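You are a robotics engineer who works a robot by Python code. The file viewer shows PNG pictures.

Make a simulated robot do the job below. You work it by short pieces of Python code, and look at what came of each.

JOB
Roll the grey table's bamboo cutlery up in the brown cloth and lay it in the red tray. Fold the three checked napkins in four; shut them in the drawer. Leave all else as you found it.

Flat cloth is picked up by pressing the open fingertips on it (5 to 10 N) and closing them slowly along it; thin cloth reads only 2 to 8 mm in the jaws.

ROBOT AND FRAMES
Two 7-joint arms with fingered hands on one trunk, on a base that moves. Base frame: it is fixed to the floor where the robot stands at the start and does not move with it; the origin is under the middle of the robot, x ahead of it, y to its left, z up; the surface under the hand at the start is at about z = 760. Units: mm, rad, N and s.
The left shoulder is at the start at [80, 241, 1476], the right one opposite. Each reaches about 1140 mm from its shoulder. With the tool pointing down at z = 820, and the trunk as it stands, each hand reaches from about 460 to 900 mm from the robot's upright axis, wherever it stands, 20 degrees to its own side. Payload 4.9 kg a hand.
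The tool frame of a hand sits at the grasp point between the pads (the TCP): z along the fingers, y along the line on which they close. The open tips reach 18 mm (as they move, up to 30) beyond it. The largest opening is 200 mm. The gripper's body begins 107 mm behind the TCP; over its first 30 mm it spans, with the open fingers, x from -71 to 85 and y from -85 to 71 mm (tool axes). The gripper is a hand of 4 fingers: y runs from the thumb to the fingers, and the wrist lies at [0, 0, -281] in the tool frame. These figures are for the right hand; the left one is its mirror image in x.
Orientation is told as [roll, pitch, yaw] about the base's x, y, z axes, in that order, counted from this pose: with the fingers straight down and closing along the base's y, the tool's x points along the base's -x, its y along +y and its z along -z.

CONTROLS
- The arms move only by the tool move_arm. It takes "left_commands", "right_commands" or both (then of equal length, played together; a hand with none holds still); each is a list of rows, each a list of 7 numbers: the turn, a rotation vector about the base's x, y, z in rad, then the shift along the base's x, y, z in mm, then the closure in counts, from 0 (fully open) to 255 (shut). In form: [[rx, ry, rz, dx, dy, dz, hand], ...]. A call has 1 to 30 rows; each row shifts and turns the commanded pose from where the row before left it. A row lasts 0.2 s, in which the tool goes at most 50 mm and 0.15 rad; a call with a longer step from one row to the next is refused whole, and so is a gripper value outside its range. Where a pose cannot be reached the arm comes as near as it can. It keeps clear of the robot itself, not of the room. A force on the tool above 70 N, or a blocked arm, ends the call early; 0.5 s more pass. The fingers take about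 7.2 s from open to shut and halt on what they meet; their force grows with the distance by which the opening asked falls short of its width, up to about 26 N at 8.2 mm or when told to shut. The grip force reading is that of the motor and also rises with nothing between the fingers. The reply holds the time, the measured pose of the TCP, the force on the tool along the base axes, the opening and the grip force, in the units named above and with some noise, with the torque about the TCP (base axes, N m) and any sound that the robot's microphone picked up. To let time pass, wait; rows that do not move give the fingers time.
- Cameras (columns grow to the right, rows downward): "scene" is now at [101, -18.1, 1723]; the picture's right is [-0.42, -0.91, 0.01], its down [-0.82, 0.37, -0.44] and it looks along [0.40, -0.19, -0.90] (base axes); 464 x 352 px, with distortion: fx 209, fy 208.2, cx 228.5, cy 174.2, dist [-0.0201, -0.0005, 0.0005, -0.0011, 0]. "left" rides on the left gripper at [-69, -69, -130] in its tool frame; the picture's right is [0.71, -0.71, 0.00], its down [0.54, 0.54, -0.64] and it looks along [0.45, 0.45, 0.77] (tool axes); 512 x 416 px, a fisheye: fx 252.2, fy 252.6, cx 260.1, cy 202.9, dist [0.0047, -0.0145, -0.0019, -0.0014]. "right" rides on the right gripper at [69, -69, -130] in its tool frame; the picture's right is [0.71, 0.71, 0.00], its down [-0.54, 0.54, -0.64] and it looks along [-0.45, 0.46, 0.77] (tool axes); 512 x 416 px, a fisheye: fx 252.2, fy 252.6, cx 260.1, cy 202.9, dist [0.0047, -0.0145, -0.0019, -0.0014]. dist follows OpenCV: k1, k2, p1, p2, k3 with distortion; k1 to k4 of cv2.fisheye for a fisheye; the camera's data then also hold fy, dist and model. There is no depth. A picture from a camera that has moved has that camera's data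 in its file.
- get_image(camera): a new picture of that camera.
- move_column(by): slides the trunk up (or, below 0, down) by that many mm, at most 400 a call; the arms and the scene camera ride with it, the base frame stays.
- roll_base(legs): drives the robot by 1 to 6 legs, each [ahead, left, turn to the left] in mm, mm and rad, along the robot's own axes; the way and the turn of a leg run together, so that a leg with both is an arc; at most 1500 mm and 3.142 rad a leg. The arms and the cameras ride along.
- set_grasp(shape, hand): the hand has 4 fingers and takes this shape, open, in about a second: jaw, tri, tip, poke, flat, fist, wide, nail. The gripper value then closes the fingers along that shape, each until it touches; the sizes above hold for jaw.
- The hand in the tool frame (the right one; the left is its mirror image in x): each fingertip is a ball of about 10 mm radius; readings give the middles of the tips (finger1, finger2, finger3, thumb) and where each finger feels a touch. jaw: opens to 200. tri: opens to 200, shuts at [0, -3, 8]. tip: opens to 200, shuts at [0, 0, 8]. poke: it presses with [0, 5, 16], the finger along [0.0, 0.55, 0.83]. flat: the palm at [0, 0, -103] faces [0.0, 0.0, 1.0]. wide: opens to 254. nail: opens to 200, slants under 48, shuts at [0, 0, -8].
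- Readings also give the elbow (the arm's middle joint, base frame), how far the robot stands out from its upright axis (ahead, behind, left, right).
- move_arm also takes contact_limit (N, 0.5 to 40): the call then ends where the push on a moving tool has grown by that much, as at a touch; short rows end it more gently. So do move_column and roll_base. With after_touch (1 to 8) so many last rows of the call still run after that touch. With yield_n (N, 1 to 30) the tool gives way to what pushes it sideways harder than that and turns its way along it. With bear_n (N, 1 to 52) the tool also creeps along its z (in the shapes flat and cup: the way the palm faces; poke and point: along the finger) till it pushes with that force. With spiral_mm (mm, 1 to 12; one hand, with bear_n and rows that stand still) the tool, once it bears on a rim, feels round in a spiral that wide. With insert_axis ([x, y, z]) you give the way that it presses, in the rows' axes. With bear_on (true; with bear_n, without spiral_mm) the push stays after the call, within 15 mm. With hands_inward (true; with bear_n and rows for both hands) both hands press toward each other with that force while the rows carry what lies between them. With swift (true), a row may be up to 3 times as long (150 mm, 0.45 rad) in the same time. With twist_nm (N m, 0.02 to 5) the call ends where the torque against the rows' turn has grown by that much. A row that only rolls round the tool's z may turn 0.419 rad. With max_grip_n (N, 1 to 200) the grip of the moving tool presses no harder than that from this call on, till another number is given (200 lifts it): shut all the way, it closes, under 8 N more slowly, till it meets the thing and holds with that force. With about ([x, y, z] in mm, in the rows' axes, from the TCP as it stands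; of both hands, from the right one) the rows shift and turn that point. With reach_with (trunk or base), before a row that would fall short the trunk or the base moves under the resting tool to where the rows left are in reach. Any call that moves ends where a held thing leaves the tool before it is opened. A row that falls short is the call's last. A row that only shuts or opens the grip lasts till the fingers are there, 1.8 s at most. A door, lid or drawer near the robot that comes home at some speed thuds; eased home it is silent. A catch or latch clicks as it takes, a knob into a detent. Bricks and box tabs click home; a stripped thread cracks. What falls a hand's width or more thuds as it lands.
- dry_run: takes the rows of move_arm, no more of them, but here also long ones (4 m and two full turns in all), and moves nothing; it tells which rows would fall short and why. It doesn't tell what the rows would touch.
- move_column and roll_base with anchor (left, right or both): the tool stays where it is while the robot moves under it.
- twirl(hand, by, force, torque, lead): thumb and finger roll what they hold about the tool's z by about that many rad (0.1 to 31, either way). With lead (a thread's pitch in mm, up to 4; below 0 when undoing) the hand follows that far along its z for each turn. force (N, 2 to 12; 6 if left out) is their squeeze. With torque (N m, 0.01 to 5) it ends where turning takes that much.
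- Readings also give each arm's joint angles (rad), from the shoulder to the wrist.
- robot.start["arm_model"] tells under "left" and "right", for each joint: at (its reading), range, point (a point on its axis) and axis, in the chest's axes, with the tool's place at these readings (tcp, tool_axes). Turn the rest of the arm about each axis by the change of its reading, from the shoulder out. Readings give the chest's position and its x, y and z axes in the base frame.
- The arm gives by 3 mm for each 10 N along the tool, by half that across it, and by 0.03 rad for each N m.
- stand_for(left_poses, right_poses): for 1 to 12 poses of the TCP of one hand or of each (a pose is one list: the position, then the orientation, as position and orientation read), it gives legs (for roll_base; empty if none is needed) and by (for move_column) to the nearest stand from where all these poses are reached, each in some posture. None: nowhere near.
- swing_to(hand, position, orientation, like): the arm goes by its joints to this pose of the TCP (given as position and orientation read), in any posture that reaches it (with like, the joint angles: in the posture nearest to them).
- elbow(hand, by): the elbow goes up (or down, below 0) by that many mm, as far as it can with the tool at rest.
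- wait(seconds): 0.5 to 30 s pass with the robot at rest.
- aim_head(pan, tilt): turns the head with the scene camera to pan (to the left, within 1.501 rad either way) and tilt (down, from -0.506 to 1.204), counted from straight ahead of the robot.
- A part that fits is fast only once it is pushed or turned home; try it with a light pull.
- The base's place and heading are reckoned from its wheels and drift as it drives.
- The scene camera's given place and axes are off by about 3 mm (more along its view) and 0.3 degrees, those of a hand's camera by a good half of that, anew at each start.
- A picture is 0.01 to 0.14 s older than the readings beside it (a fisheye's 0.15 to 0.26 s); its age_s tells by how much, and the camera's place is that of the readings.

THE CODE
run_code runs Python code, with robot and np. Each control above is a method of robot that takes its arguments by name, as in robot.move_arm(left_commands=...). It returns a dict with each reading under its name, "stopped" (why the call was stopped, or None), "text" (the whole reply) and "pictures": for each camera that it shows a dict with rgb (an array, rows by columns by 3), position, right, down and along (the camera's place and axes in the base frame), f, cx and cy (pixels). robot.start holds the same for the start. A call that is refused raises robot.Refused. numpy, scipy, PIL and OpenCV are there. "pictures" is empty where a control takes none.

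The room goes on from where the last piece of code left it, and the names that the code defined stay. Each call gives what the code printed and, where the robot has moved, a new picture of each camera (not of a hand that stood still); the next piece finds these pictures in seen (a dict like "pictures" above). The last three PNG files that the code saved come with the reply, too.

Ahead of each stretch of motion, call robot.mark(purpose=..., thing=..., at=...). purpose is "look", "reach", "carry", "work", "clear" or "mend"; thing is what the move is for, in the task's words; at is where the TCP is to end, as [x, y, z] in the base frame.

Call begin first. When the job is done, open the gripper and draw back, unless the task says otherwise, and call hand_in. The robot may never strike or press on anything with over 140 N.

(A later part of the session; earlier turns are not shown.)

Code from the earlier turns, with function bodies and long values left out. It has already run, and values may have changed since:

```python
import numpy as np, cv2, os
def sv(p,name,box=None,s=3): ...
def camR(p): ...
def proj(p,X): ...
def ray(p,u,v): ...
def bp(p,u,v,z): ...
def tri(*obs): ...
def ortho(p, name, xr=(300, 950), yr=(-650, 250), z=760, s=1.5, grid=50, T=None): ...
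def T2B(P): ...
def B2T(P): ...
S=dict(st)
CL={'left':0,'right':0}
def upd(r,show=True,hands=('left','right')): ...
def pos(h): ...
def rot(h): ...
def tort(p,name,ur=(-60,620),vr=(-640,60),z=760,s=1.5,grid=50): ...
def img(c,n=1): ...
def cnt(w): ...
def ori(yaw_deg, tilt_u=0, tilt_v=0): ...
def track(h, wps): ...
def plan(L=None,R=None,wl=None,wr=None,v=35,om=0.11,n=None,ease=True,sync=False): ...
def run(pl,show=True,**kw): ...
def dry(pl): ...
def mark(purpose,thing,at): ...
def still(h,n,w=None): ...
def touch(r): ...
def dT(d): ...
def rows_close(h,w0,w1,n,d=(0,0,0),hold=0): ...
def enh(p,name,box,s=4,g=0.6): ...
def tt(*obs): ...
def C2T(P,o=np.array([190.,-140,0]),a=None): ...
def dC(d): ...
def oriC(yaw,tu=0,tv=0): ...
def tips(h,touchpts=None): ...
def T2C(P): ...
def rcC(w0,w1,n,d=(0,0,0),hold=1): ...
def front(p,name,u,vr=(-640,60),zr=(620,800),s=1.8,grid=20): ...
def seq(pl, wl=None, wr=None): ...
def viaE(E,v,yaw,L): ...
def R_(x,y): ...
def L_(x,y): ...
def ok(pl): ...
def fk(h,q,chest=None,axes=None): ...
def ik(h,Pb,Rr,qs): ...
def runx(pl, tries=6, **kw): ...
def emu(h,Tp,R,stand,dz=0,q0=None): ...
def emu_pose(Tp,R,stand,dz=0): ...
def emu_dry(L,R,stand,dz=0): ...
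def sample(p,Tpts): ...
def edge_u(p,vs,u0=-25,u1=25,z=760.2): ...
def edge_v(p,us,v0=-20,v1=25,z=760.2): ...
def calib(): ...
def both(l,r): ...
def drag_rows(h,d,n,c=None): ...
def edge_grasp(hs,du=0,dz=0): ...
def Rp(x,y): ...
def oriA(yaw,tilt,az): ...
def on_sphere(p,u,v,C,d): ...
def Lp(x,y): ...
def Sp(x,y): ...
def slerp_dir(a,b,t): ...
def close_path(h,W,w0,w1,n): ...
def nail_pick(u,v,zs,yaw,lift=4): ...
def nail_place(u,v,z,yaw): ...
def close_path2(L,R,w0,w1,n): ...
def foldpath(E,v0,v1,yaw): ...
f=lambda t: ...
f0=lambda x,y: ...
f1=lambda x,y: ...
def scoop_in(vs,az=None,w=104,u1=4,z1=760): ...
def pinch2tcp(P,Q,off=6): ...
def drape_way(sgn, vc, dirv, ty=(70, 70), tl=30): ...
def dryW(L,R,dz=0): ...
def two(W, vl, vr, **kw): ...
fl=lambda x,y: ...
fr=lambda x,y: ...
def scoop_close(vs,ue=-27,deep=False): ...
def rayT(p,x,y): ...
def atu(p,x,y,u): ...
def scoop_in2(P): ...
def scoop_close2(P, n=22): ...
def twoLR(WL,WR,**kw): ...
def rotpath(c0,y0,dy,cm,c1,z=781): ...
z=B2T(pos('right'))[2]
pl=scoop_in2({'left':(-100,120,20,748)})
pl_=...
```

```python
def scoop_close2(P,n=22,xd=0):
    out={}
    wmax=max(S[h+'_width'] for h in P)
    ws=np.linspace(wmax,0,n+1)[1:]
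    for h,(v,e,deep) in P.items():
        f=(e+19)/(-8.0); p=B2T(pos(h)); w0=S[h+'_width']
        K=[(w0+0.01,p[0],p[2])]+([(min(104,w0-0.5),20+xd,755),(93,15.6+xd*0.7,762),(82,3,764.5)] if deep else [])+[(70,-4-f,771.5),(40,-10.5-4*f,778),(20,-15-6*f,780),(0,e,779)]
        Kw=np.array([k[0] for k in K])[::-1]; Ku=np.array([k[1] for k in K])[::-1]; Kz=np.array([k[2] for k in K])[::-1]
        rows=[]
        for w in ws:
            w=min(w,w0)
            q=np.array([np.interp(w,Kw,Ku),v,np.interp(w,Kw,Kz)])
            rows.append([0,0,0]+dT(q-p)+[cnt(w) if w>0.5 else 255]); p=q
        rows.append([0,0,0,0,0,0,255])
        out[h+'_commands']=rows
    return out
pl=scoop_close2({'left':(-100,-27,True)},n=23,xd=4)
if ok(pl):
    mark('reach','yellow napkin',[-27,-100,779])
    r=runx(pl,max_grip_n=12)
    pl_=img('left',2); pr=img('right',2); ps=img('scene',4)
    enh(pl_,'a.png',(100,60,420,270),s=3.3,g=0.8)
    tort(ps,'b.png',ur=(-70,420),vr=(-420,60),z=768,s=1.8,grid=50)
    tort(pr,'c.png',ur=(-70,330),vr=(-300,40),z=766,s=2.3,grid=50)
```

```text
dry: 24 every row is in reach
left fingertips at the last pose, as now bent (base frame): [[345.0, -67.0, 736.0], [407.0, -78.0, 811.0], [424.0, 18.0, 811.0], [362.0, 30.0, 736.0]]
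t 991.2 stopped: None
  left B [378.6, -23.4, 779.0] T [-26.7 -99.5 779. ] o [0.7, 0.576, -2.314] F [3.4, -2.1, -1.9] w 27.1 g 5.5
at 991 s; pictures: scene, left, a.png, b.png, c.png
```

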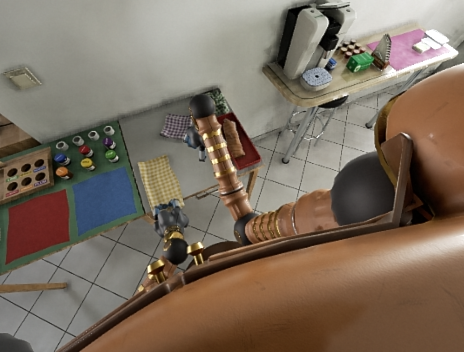

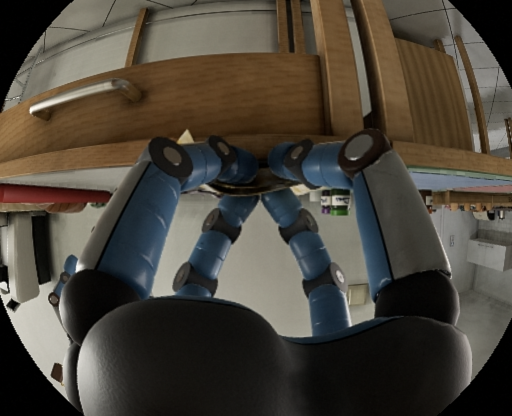

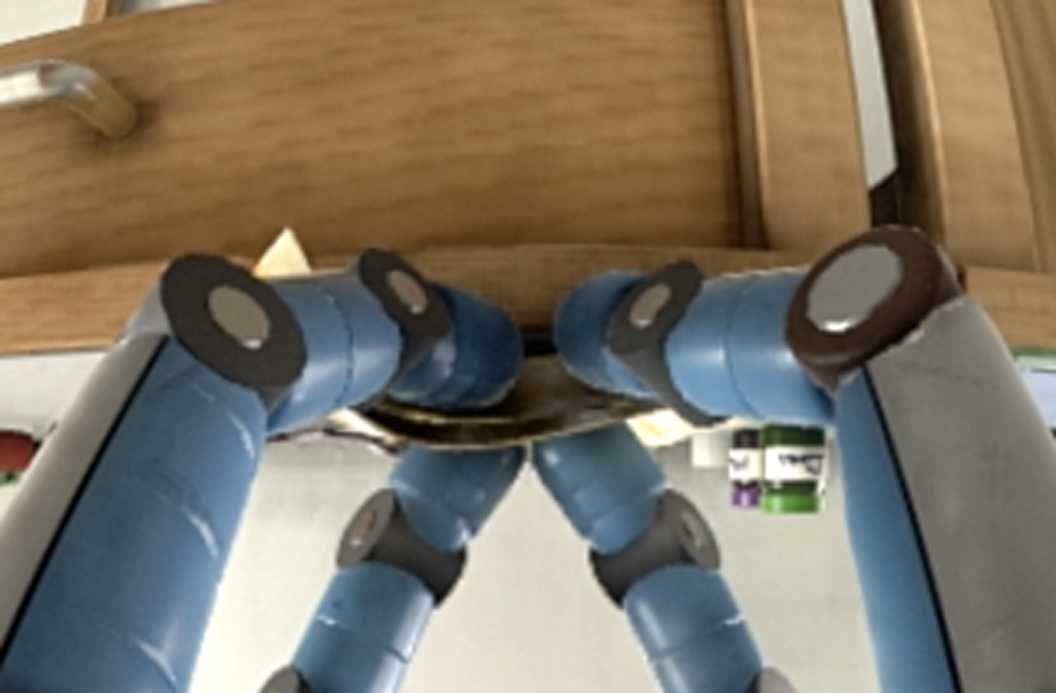

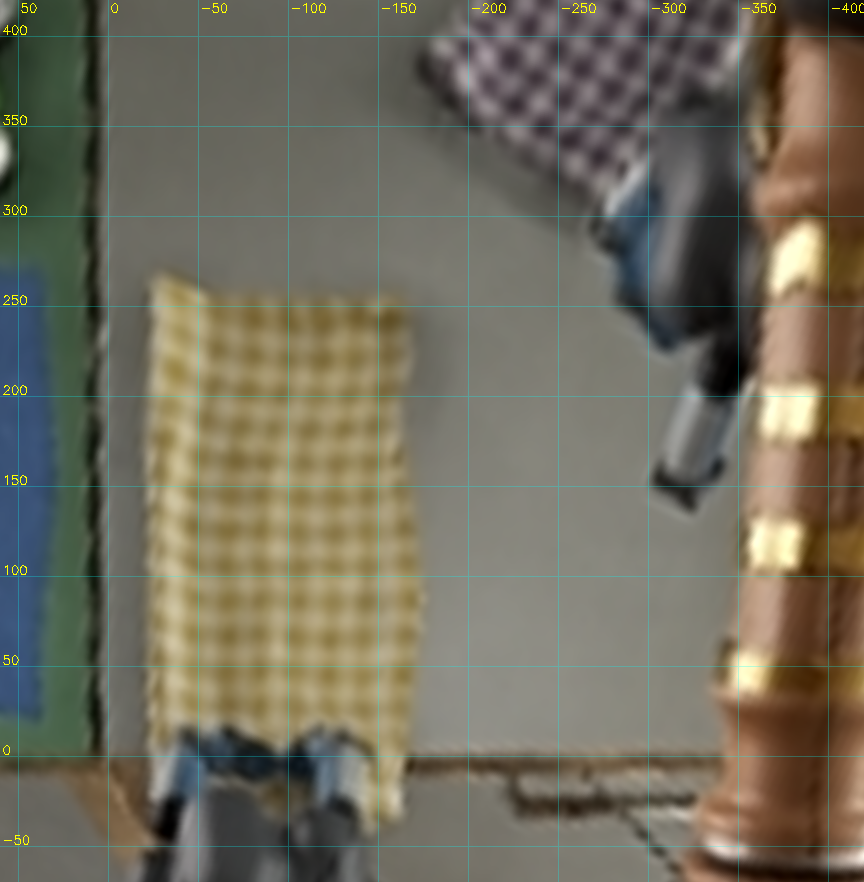

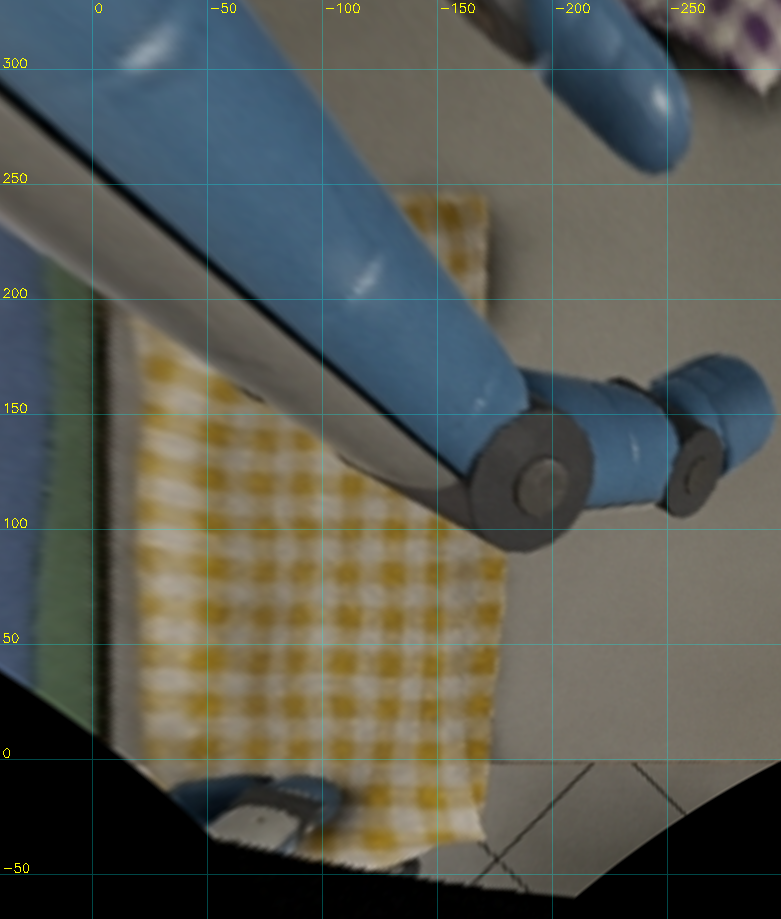

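```python
E=[(0,812,44),(35,848,33),(72,865,23),(110,866,13),(150,847,3),(182,808,-5)]
pl=plan(L=foldpath(E,-99,-97,-135),v=17,om=0.08)
pl['left_commands']=still('left',2)['left_commands']+pl['left_commands']
print(len(pl['left_commands']))
if ok(pl):
    mark('work','yellow napkin',[183,-97,816])
    r=runx(pl)
    pl_=img('left',2); pr=img('right',2); ps=img('scene',4)
    tort(pl_,'a.png',ur=(60,330),vr=(-240,40),z=768,s=3,grid=50)
    tort(ps,'b.png',ur=(-70,420),vr=(-420,60),z=768,s=1.8,grid=50)
    enh(pr,'c.png',(330,100,512,300),s=5,g=0.7)
```

```text
21
dry: 21 every row is in reach
left fingertips at the last pose, as now bent (base frame): [[572.0, -66.0, 812.0], [593.0, -69.0, 810.0], [597.0, -49.0, 811.0], [572.0, -40.0, 811.0]]
t 996.0 stopped: None
  left B [584.9, -57.0, 815.9] T [182.3 -97.1 815.9] o [-0.059, -0.065, -2.531] F [0.9, -1.1, 0.2] w 11.9 g 5.5
at 996 s; pictures: scene, left, a.png, b.png, c.png
```

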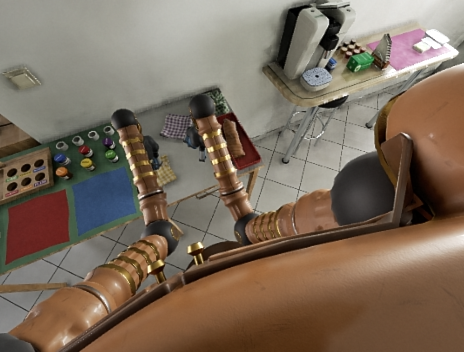

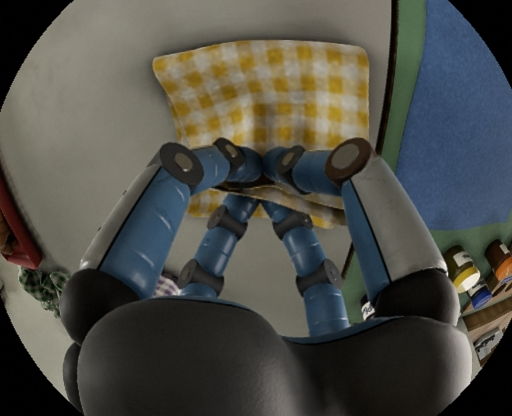

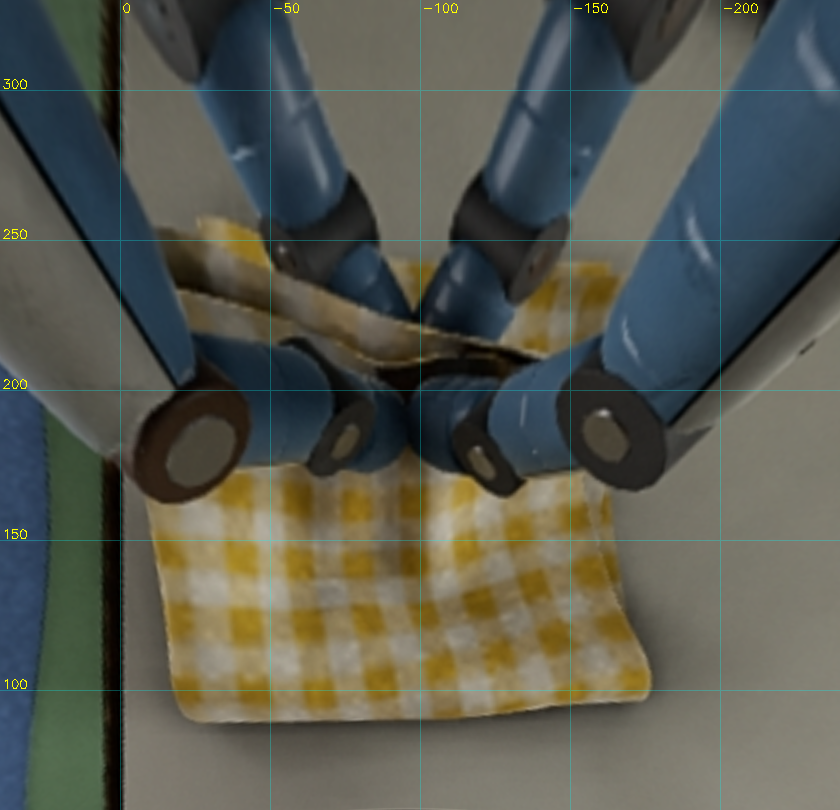

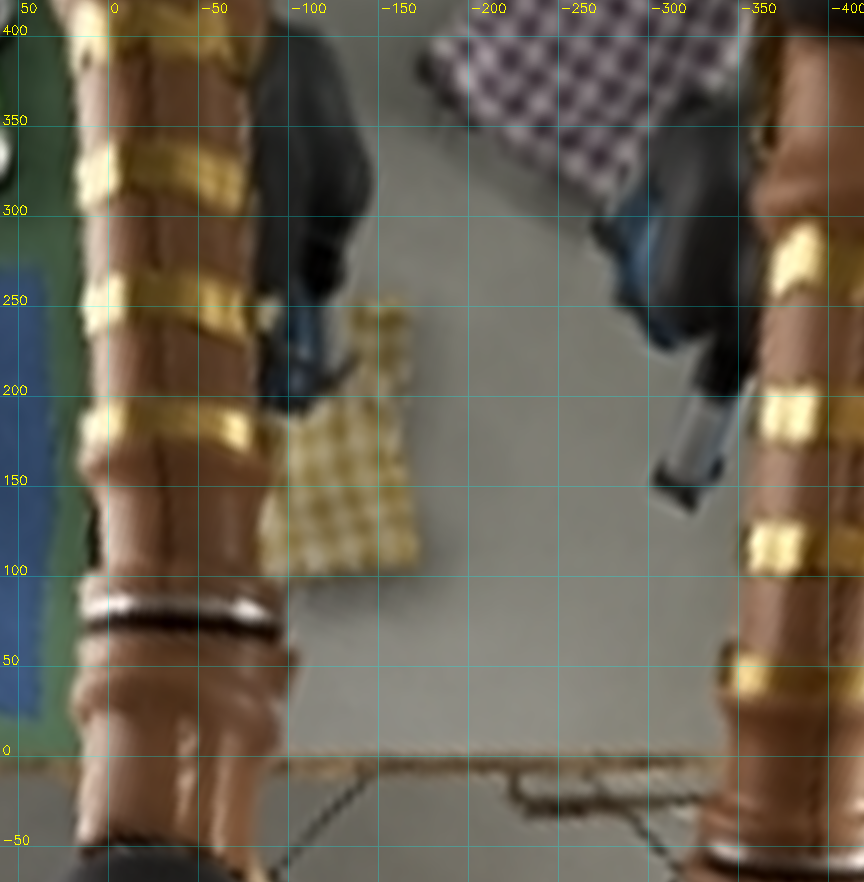

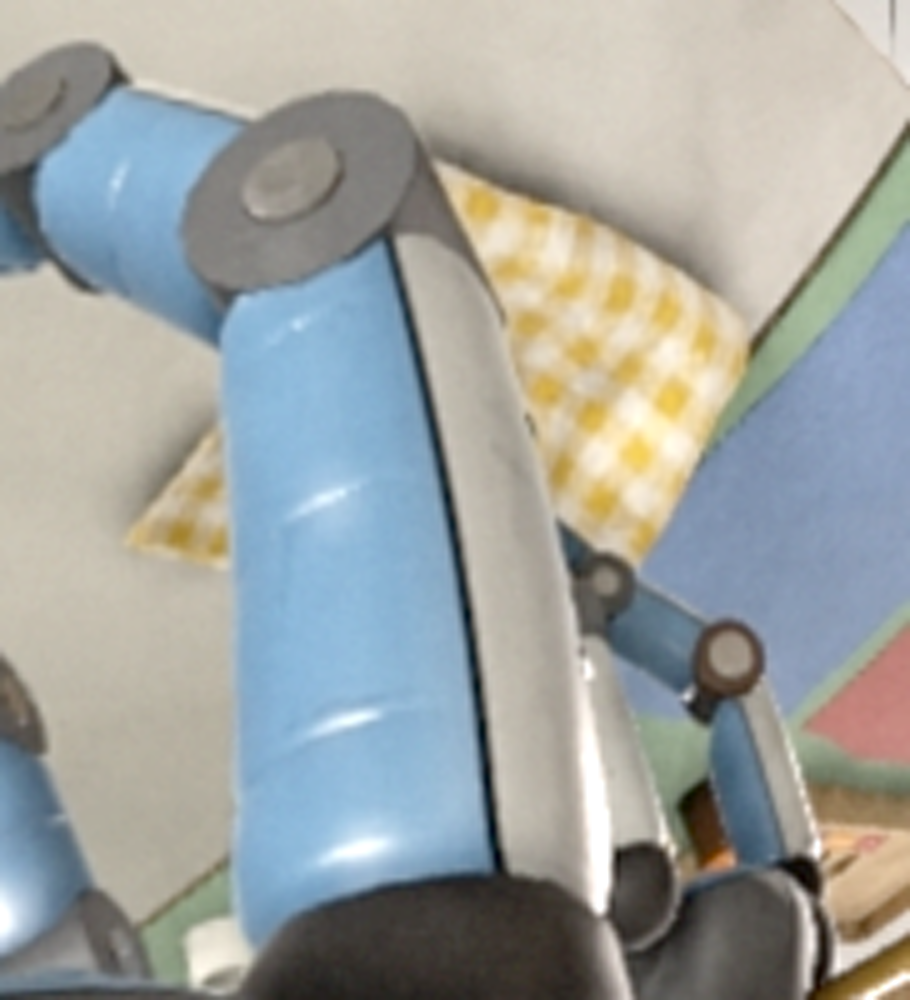

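```python
pl=plan(L=[([200,-97,806],ori(-135,-8)),([212,-97,793],ori(-135,-9))],n=4,ease=False)
pl['left_commands']+=rows_close('left',12,56,8,d=(9,0,11))
if ok(pl):
    mark('work','yellow napkin',[212,-97,793])
    r=runx(pl)
    pl=plan(L=[([238,-97,812],ori(-135,-8)),([246,-96,838],ori(-135,-3)),([225,-96,862],ori(-135,2))],wl=80,v=16,om=0.06)
    for i in range(3): pl['left_commands'][i][6]=CL['left']
    if ok(pl):
        mark('clear','yellow napkin',[225,-96,862])
        r=runx(pl)
    pl_=img('left',2); pr=img('right',2); ps=img('scene',4)
    tort(pl_,'a.png',ur=(60,330),vr=(-240,40),z=772,s=3,grid=50)
    tort(ps,'b.png',ur=(-70,420),vr=(-420,60),z=772,s=1.8,grid=50)
    enh(pr,'c.png',(330,100,512,300),s=5,g=0.7)
```

```text
dry: 12 every row is in reach
left fingertips at the last pose, as now bent (base frame): [[610.0, -70.0, 799.0], [630.0, -73.0, 796.0], [631.0, -57.0, 796.0], [613.0, -51.0, 799.0]]
t 998.9 stopped: None
  left B [623.0, -63.9, 804.0] T [221.  -97.3 804. ] o [-0.117, -0.106, -2.519] F [1.4, -2.2, -2.7] w 56.8 g 0.0
dry: 7 every row is in reach
left fingertips at the last pose, as now bent (base frame): [[596.0, -85.0, 853.0], [649.0, -94.0, 855.0], [659.0, -41.0, 855.0], [606.0, -33.0, 853.0]]
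t 1000.8 stopped: None
  left B [626.8, -62.9, 862.0] T [224.6 -95.7 862. ] o [0.026, 0.021, -2.527] F [1.2, -1.3, -1.5] w 81.5 g 0.1
at 1001 s; pictures: scene, left, a.png, b.png, c.png
```

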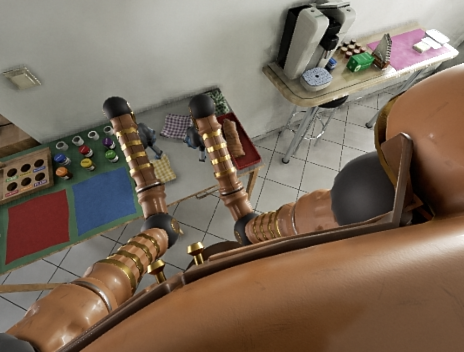

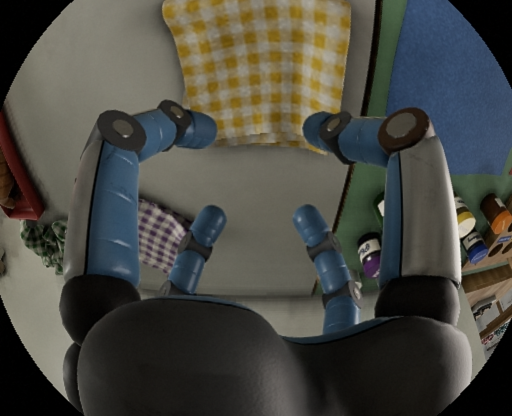

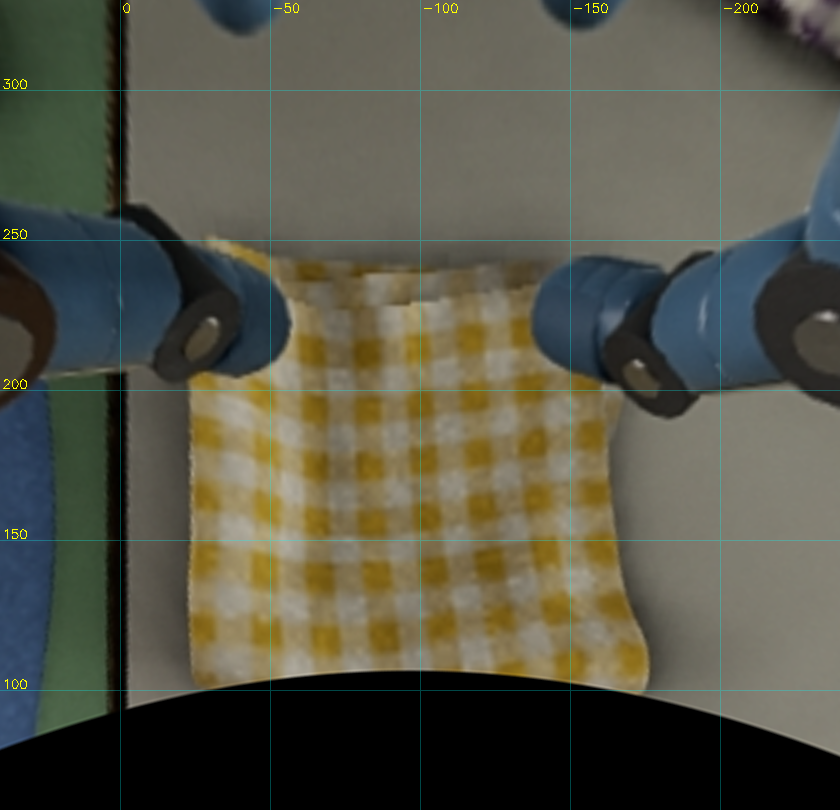

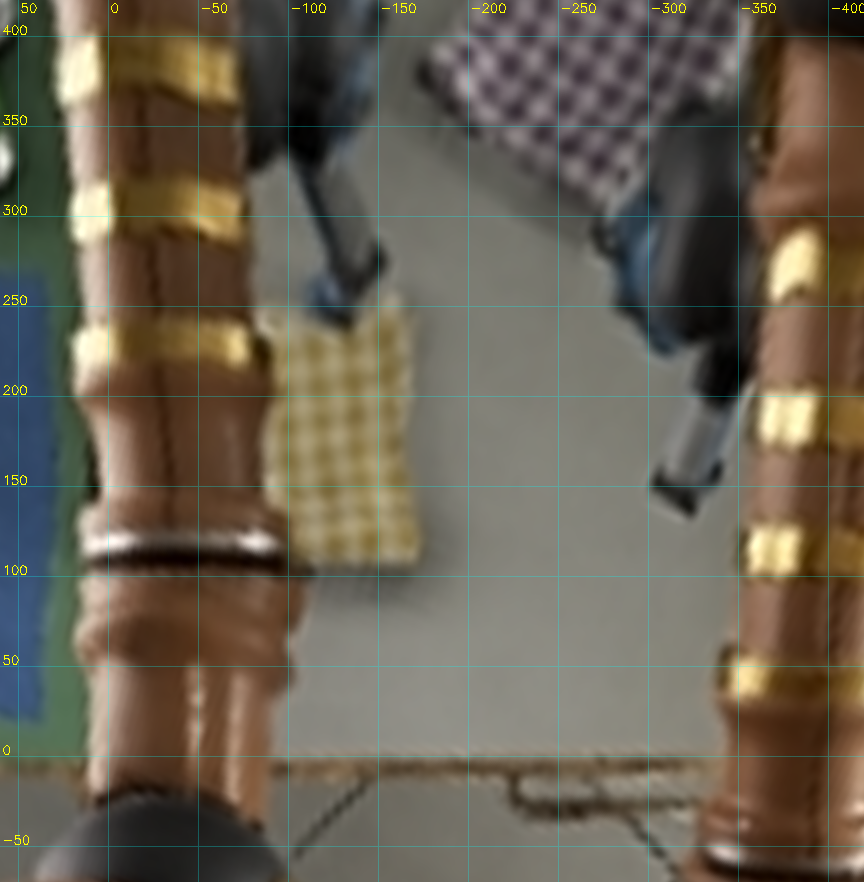

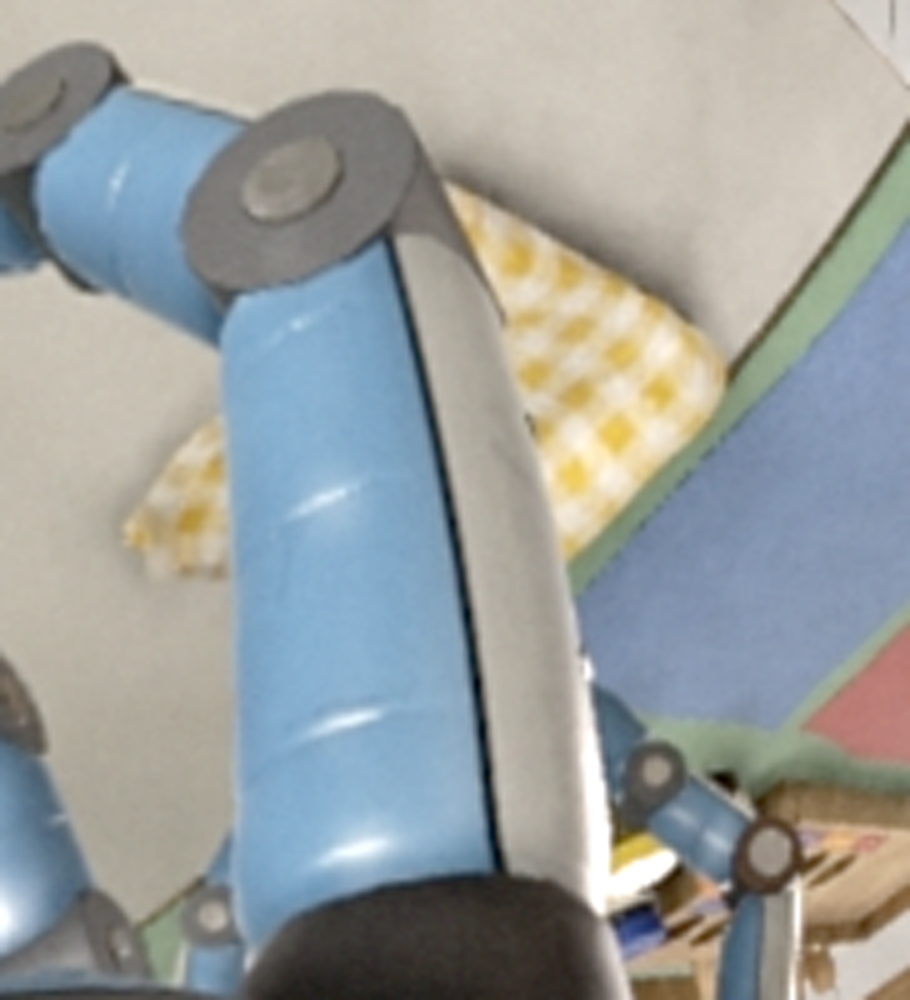

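```python
pl=plan(L=[([180,-97,835],ori(-135,1)),([165,-97,808],ori(-135,0)),([165,-97,790],ori(-135,0))],R=[([330,-425,885],ori(-45,12))],wl=84,wr=60,v=24,om=0.08)
if ok(pl):
    mark('reach','folded yellow napkin',[165,-97,785])
    r=run(pl)
    z=B2T(pos('left'))[2]
    pl=plan(L=[([376,-87,z],ori(-135,1))],v=17,om=0.05)
    pl['left_commands']=still('left',4)['left_commands']+pl['left_commands']
    r=robot.dry_run(left_commands=[[0,0,0,0,0,-7,CL['left']]]+pl['left_commands']); print(r['text'][:300])
```

```text
dry: 12 every row is in reach
left fingertips at the last pose, as now bent (base frame): [[528.0, -82.0, 782.0], [597.0, -95.0, 782.0], [608.0, -26.0, 782.0], [540.0, -13.0, 782.0]]
right fingertips at the last pose, as now bent (base frame): [[651.0, -369.0, 871.0], [711.0, -380.0, 884.0], [701.0, -442.0, 884.0], [639.0, -431.0, 871.0]]
t 1003.7 stopped: None
  left B [568.1, -54.8, 789.7] T [165.4 -97.8 789.7] o [-0.002, -0.002, -2.529] F [0.0, -1.3, -0.6] w 85.5 g 0.0
  right B [674.1, -405.7, 885.0] T [ 330.2 -425.2  885. ] o [0.145, -0.147, -0.972] F [1.6, -0.4, -1.8] w 60.1 g 0.0
every row is in reach
left fingertips at the last pose, as now bent (base frame): [[735.0, -110.0, 774.0], [808.0, -122.0, 776.0], [821.0, -50.0, 776.0], [748.0, -37.0, 774.0]]
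at 1004 s; pictures: scene, right, left
```

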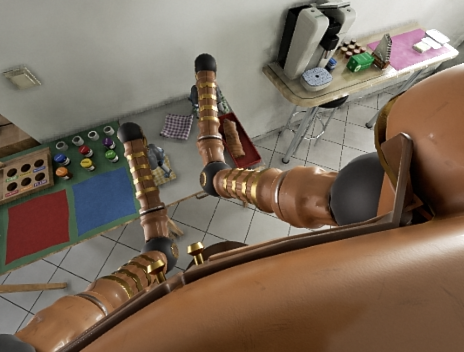

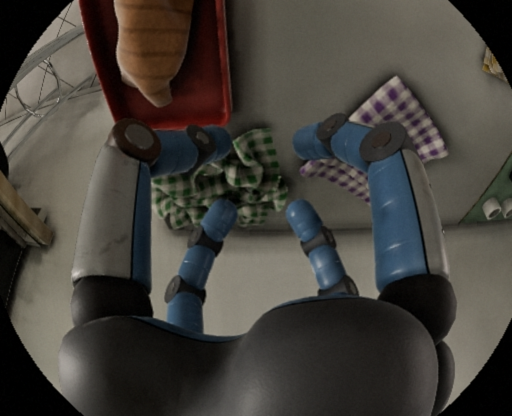

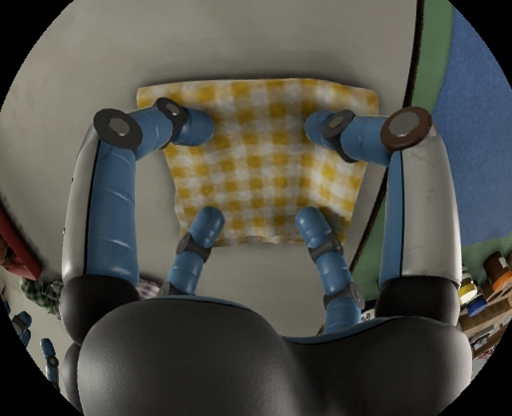

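```python
mark('carry','folded yellow napkin',[376,-87,783])
pl['left_commands']=still('left',1)['left_commands']+pl['left_commands']
r=run(pl,bear_n=5)
pl_=img('left',2); pr=img('right',3); ps=img('scene',4)
tort(pl_,'a.png',ur=(280,560),vr=(-240,40),z=772,s=3,grid=50)
tort(pr,'b.png',ur=(280,600),vr=(-620,-260),z=772,s=2.8,grid=50)
enh(pr,'c.png',(140,100,320,250),s=6,g=0.7)
```

```text
t 1008.1 stopped: None
  left B [777.9, -79.9, 781.1] T [376.4 -86.4 781.1] o [0.007, 0.002, -2.536] F [0.5, -1.0, 4.1] w 85.5 g 0.1
at 1008 s; pictures: scene, left, a.png, b.png, c.png
```

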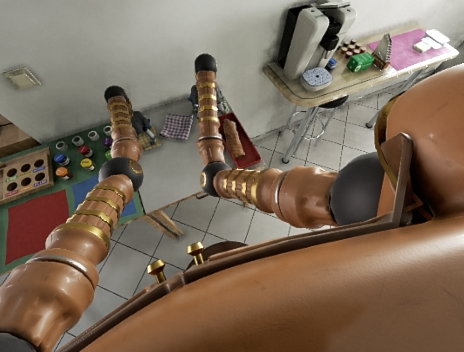

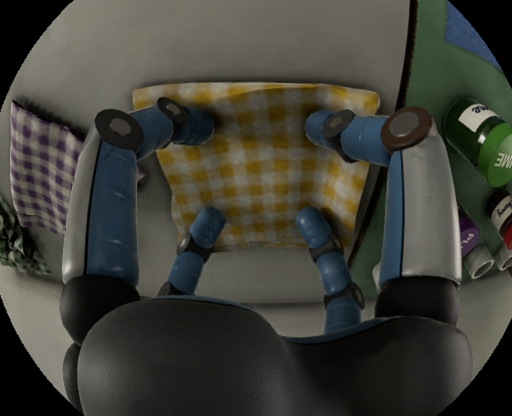

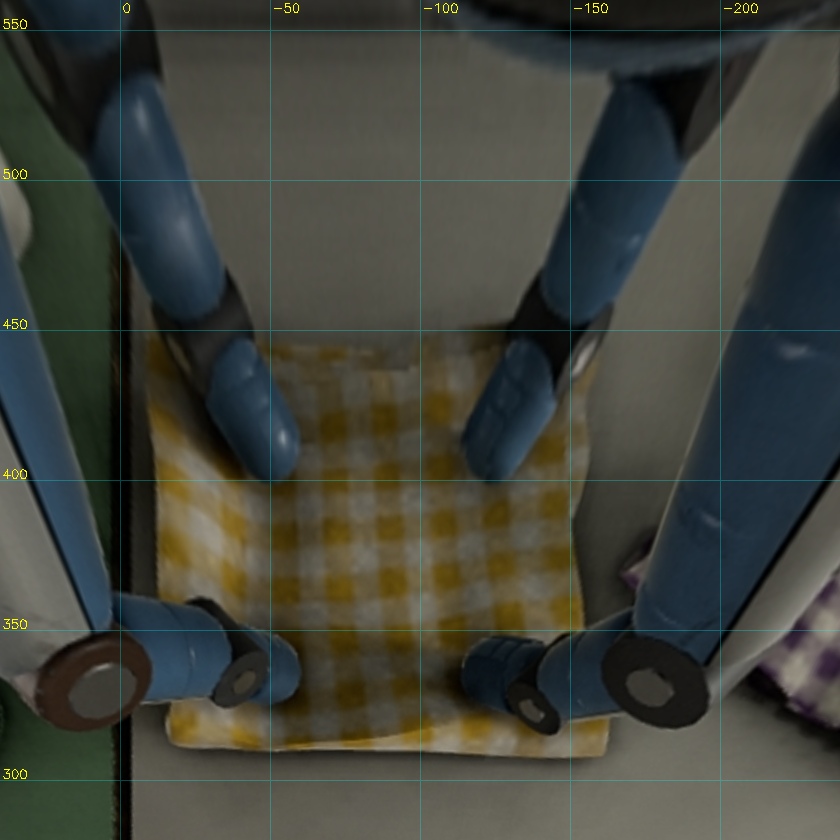

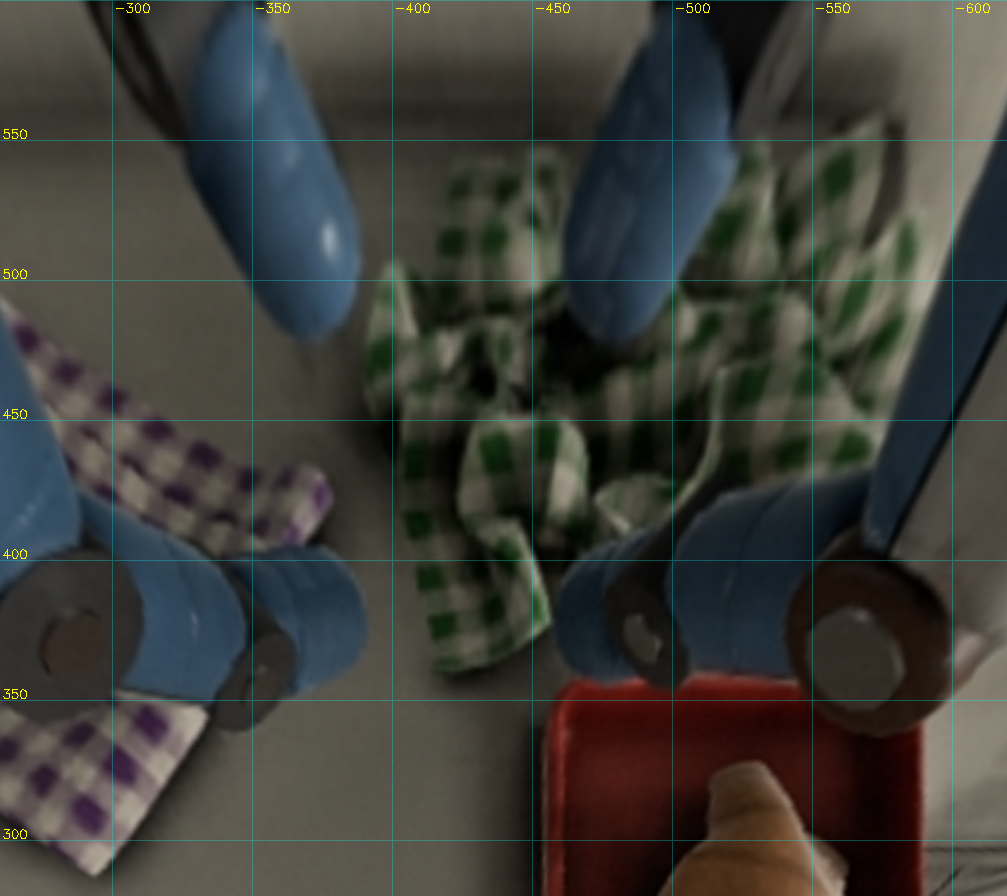

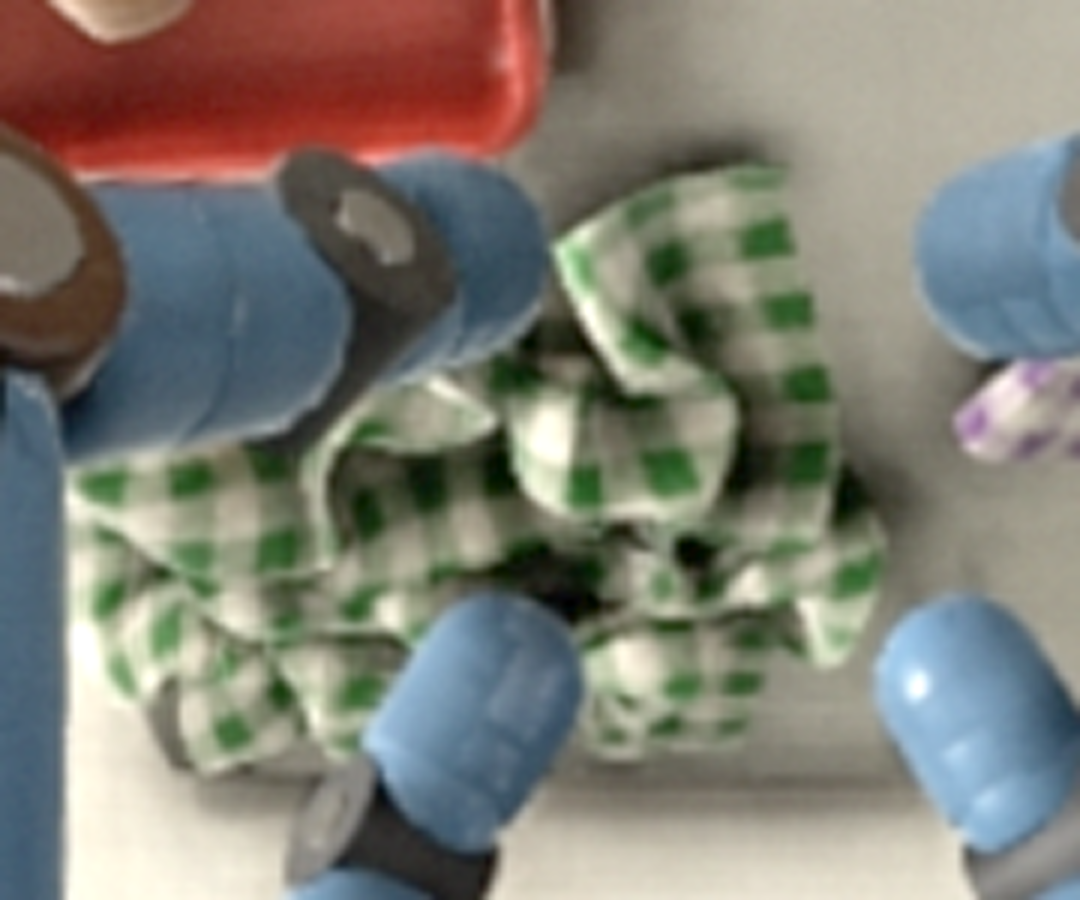

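```python
pl=plan(L=[([370,-86,812],ori(-135,4)),([280,-60,880],ori(-135,10)),([130,-10,900],ori(-135,14))],R=[([360,-422,860],ori(-45,9)),([388,-421,825],ori(-45,7)),([390,-421,800],ori(-45,6))],wl=60,wr=4,v=28,om=0.08,sync=True)
for i in range(2): pl['left_commands'][i][6]=CL['left']
print(len(pl['left_commands']))
if ok(pl):
    mark('reach','green napkin',[390,-421,782])
    r=run(pl)
    pr=img('right',3)
    tort(pr,'b.png',ur=(300,500),vr=(-530,-330),z=772,s=4,grid=50)
```

```text
14
dry: 14 every row is in reach
left fingertips at the last pose, as now bent (base frame): [[509.0, 7.0, 882.0], [579.0, -5.0, 901.0], [591.0, 68.0, 901.0], [521.0, 80.0, 882.0]]
right fingertips at the last pose, as now bent (base frame): [[712.0, -379.0, 789.0], [768.0, -389.0, 795.0], [757.0, -444.0, 795.0], [702.0, -435.0, 789.0]]
t 1011.5 stopped: None
  left B [547.5, 37.8, 899.0] T [129.2 -10.1 899. ] o [0.183, 0.188, -2.51] F [1.1, -0.1, 0.4] w 60.4 g 0.2
  right B [734.0, -411.7, 799.8] T [ 390.3 -420.8  799.8] o [0.079, -0.075, -0.962] F [0.5, -2.2, -1.5] w 4.0 g 0.0
at 1012 s; pictures: scene, right, left, b.png
```

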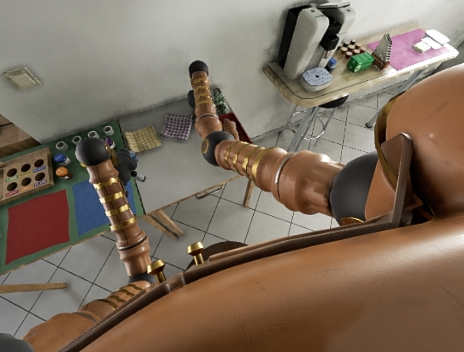

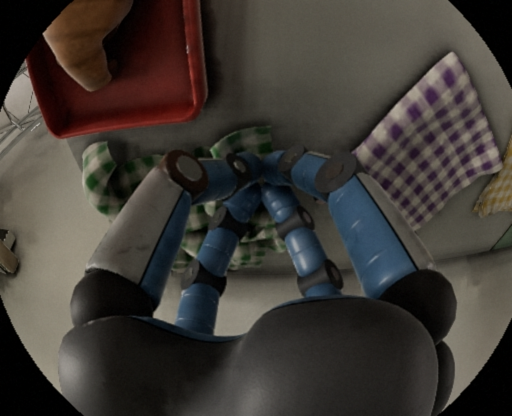

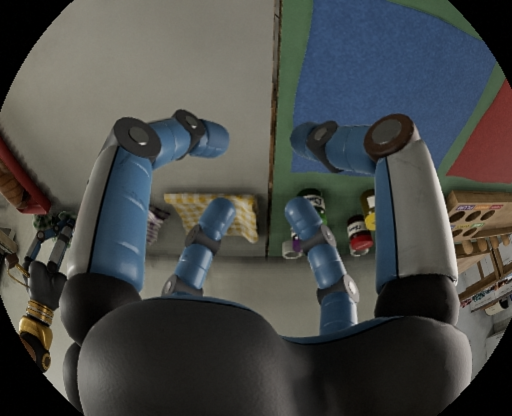

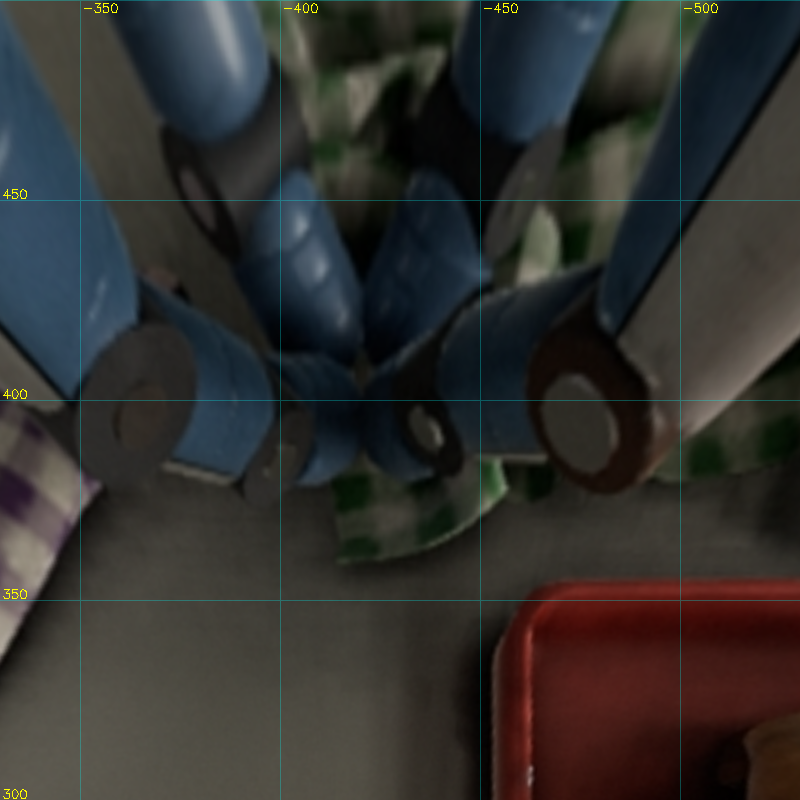

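```python
r=robot.move_arm(right_commands=drag_rows('right',(0,-4,-10),2)+drag_rows('right',(0,0,-12),4),contact_limit=5); upd(r,True,['right'])
z=B2T(pos('right'))[2]
pl=plan(R=[([355,-400,z],ori(-45,5)),([290,-372,z],ori(-45,3)),([150,-320,z],ori(-45,0))],v=15,om=0.05)
pl['right_commands']=still('right',3)['right_commands']+pl['right_commands']
print(len(pl['right_commands']),ok(pl))
pr=img('right',2); enh(pr,'a.png',(130,60,400,270),s=4,g=0.7)
```

```text
t 1013.4 stopped: stopped in row 6 (right hand): the force on the tool changed by as much as was asked; the commanded pose now lies on the row's line, as far along as the tool got
  right B [733.6, -415.6, 781.4] T [ 390.5 -424.7  781.4] o [0.073, -0.068, -0.96] F [-0.9, -1.4, -0.2] w 4.0 g 0.1
dry: 23 every row is in reach
right fingertips at the last pose, as now bent (base frame): [[507.0, -260.0, 773.0], [525.0, -264.0, 773.0], [522.0, -282.0, 773.0], [505.0, -278.0, 774.0]]
23 True
at 1013 s; pictures: scene, right, a.png
```

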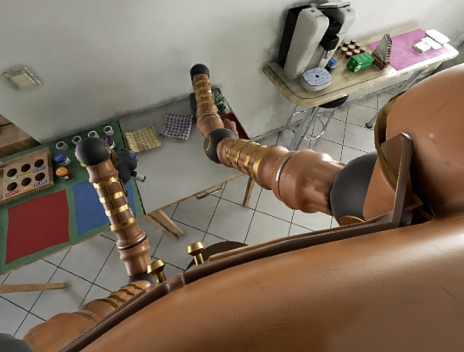

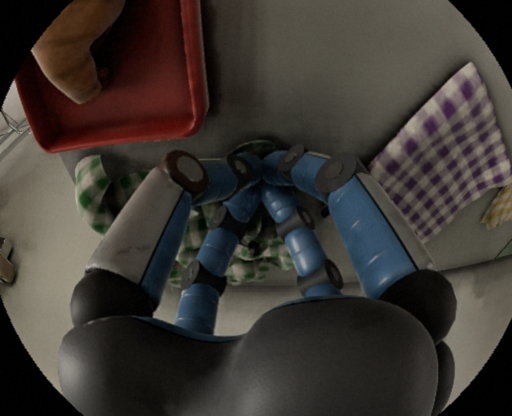

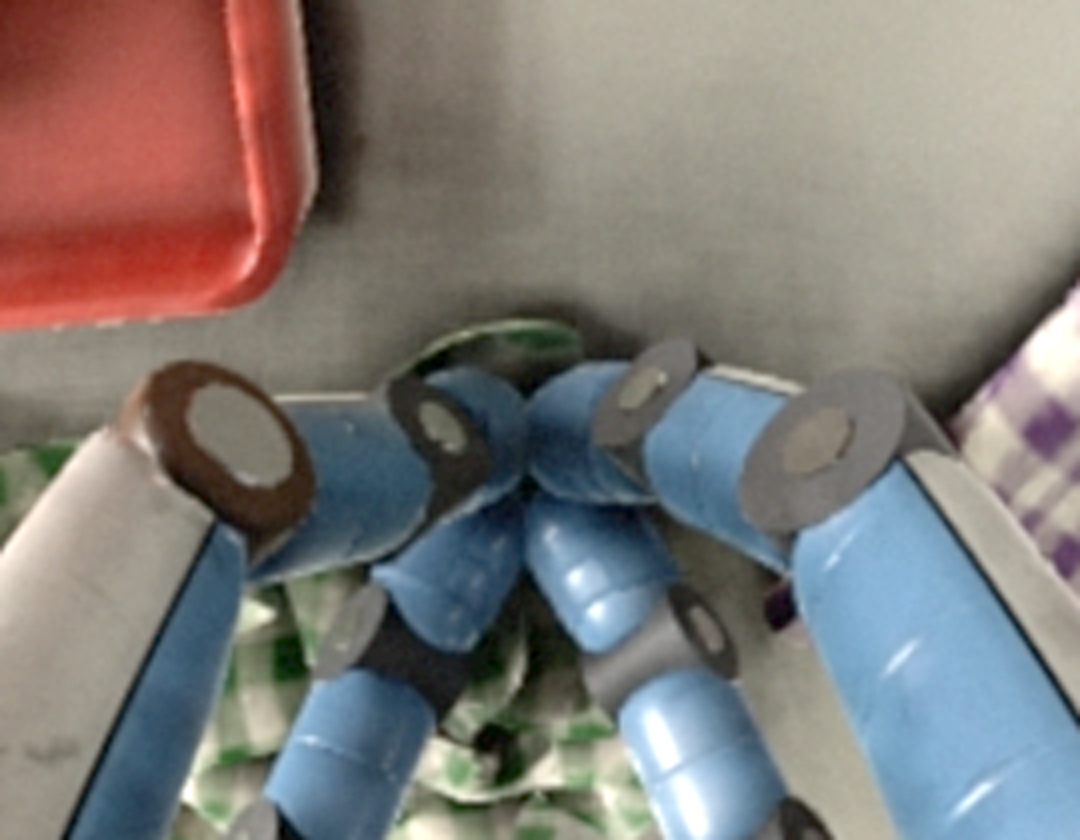

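```python
mark('work','green napkin',[150,-320,781])
r=run(pl,bear_n=4)
ps=img('scene',4); pl_=img('left',2); pr=img('right',2)
tort(ps,'a.png',ur=(50,600),vr=(-620,20),z=768,s=1.6,grid=50)
enh(pl_,'b.png',(0,100,200,300),s=5,g=0.8)
enh(pr,'c.png',(60,100,460,340),s=2.7,g=0.7)
```

```text
t 1018.4 stopped: None
  right B [515.3, -271.4, 780.3] T [ 150.7 -320.2  780.3] o [0.007, -0.007, -0.962] F [3.0, -1.2, 5.0] w 4.6 g 0.1
at 1019 s; pictures: scene, right, a.png, b.png, c.png
```

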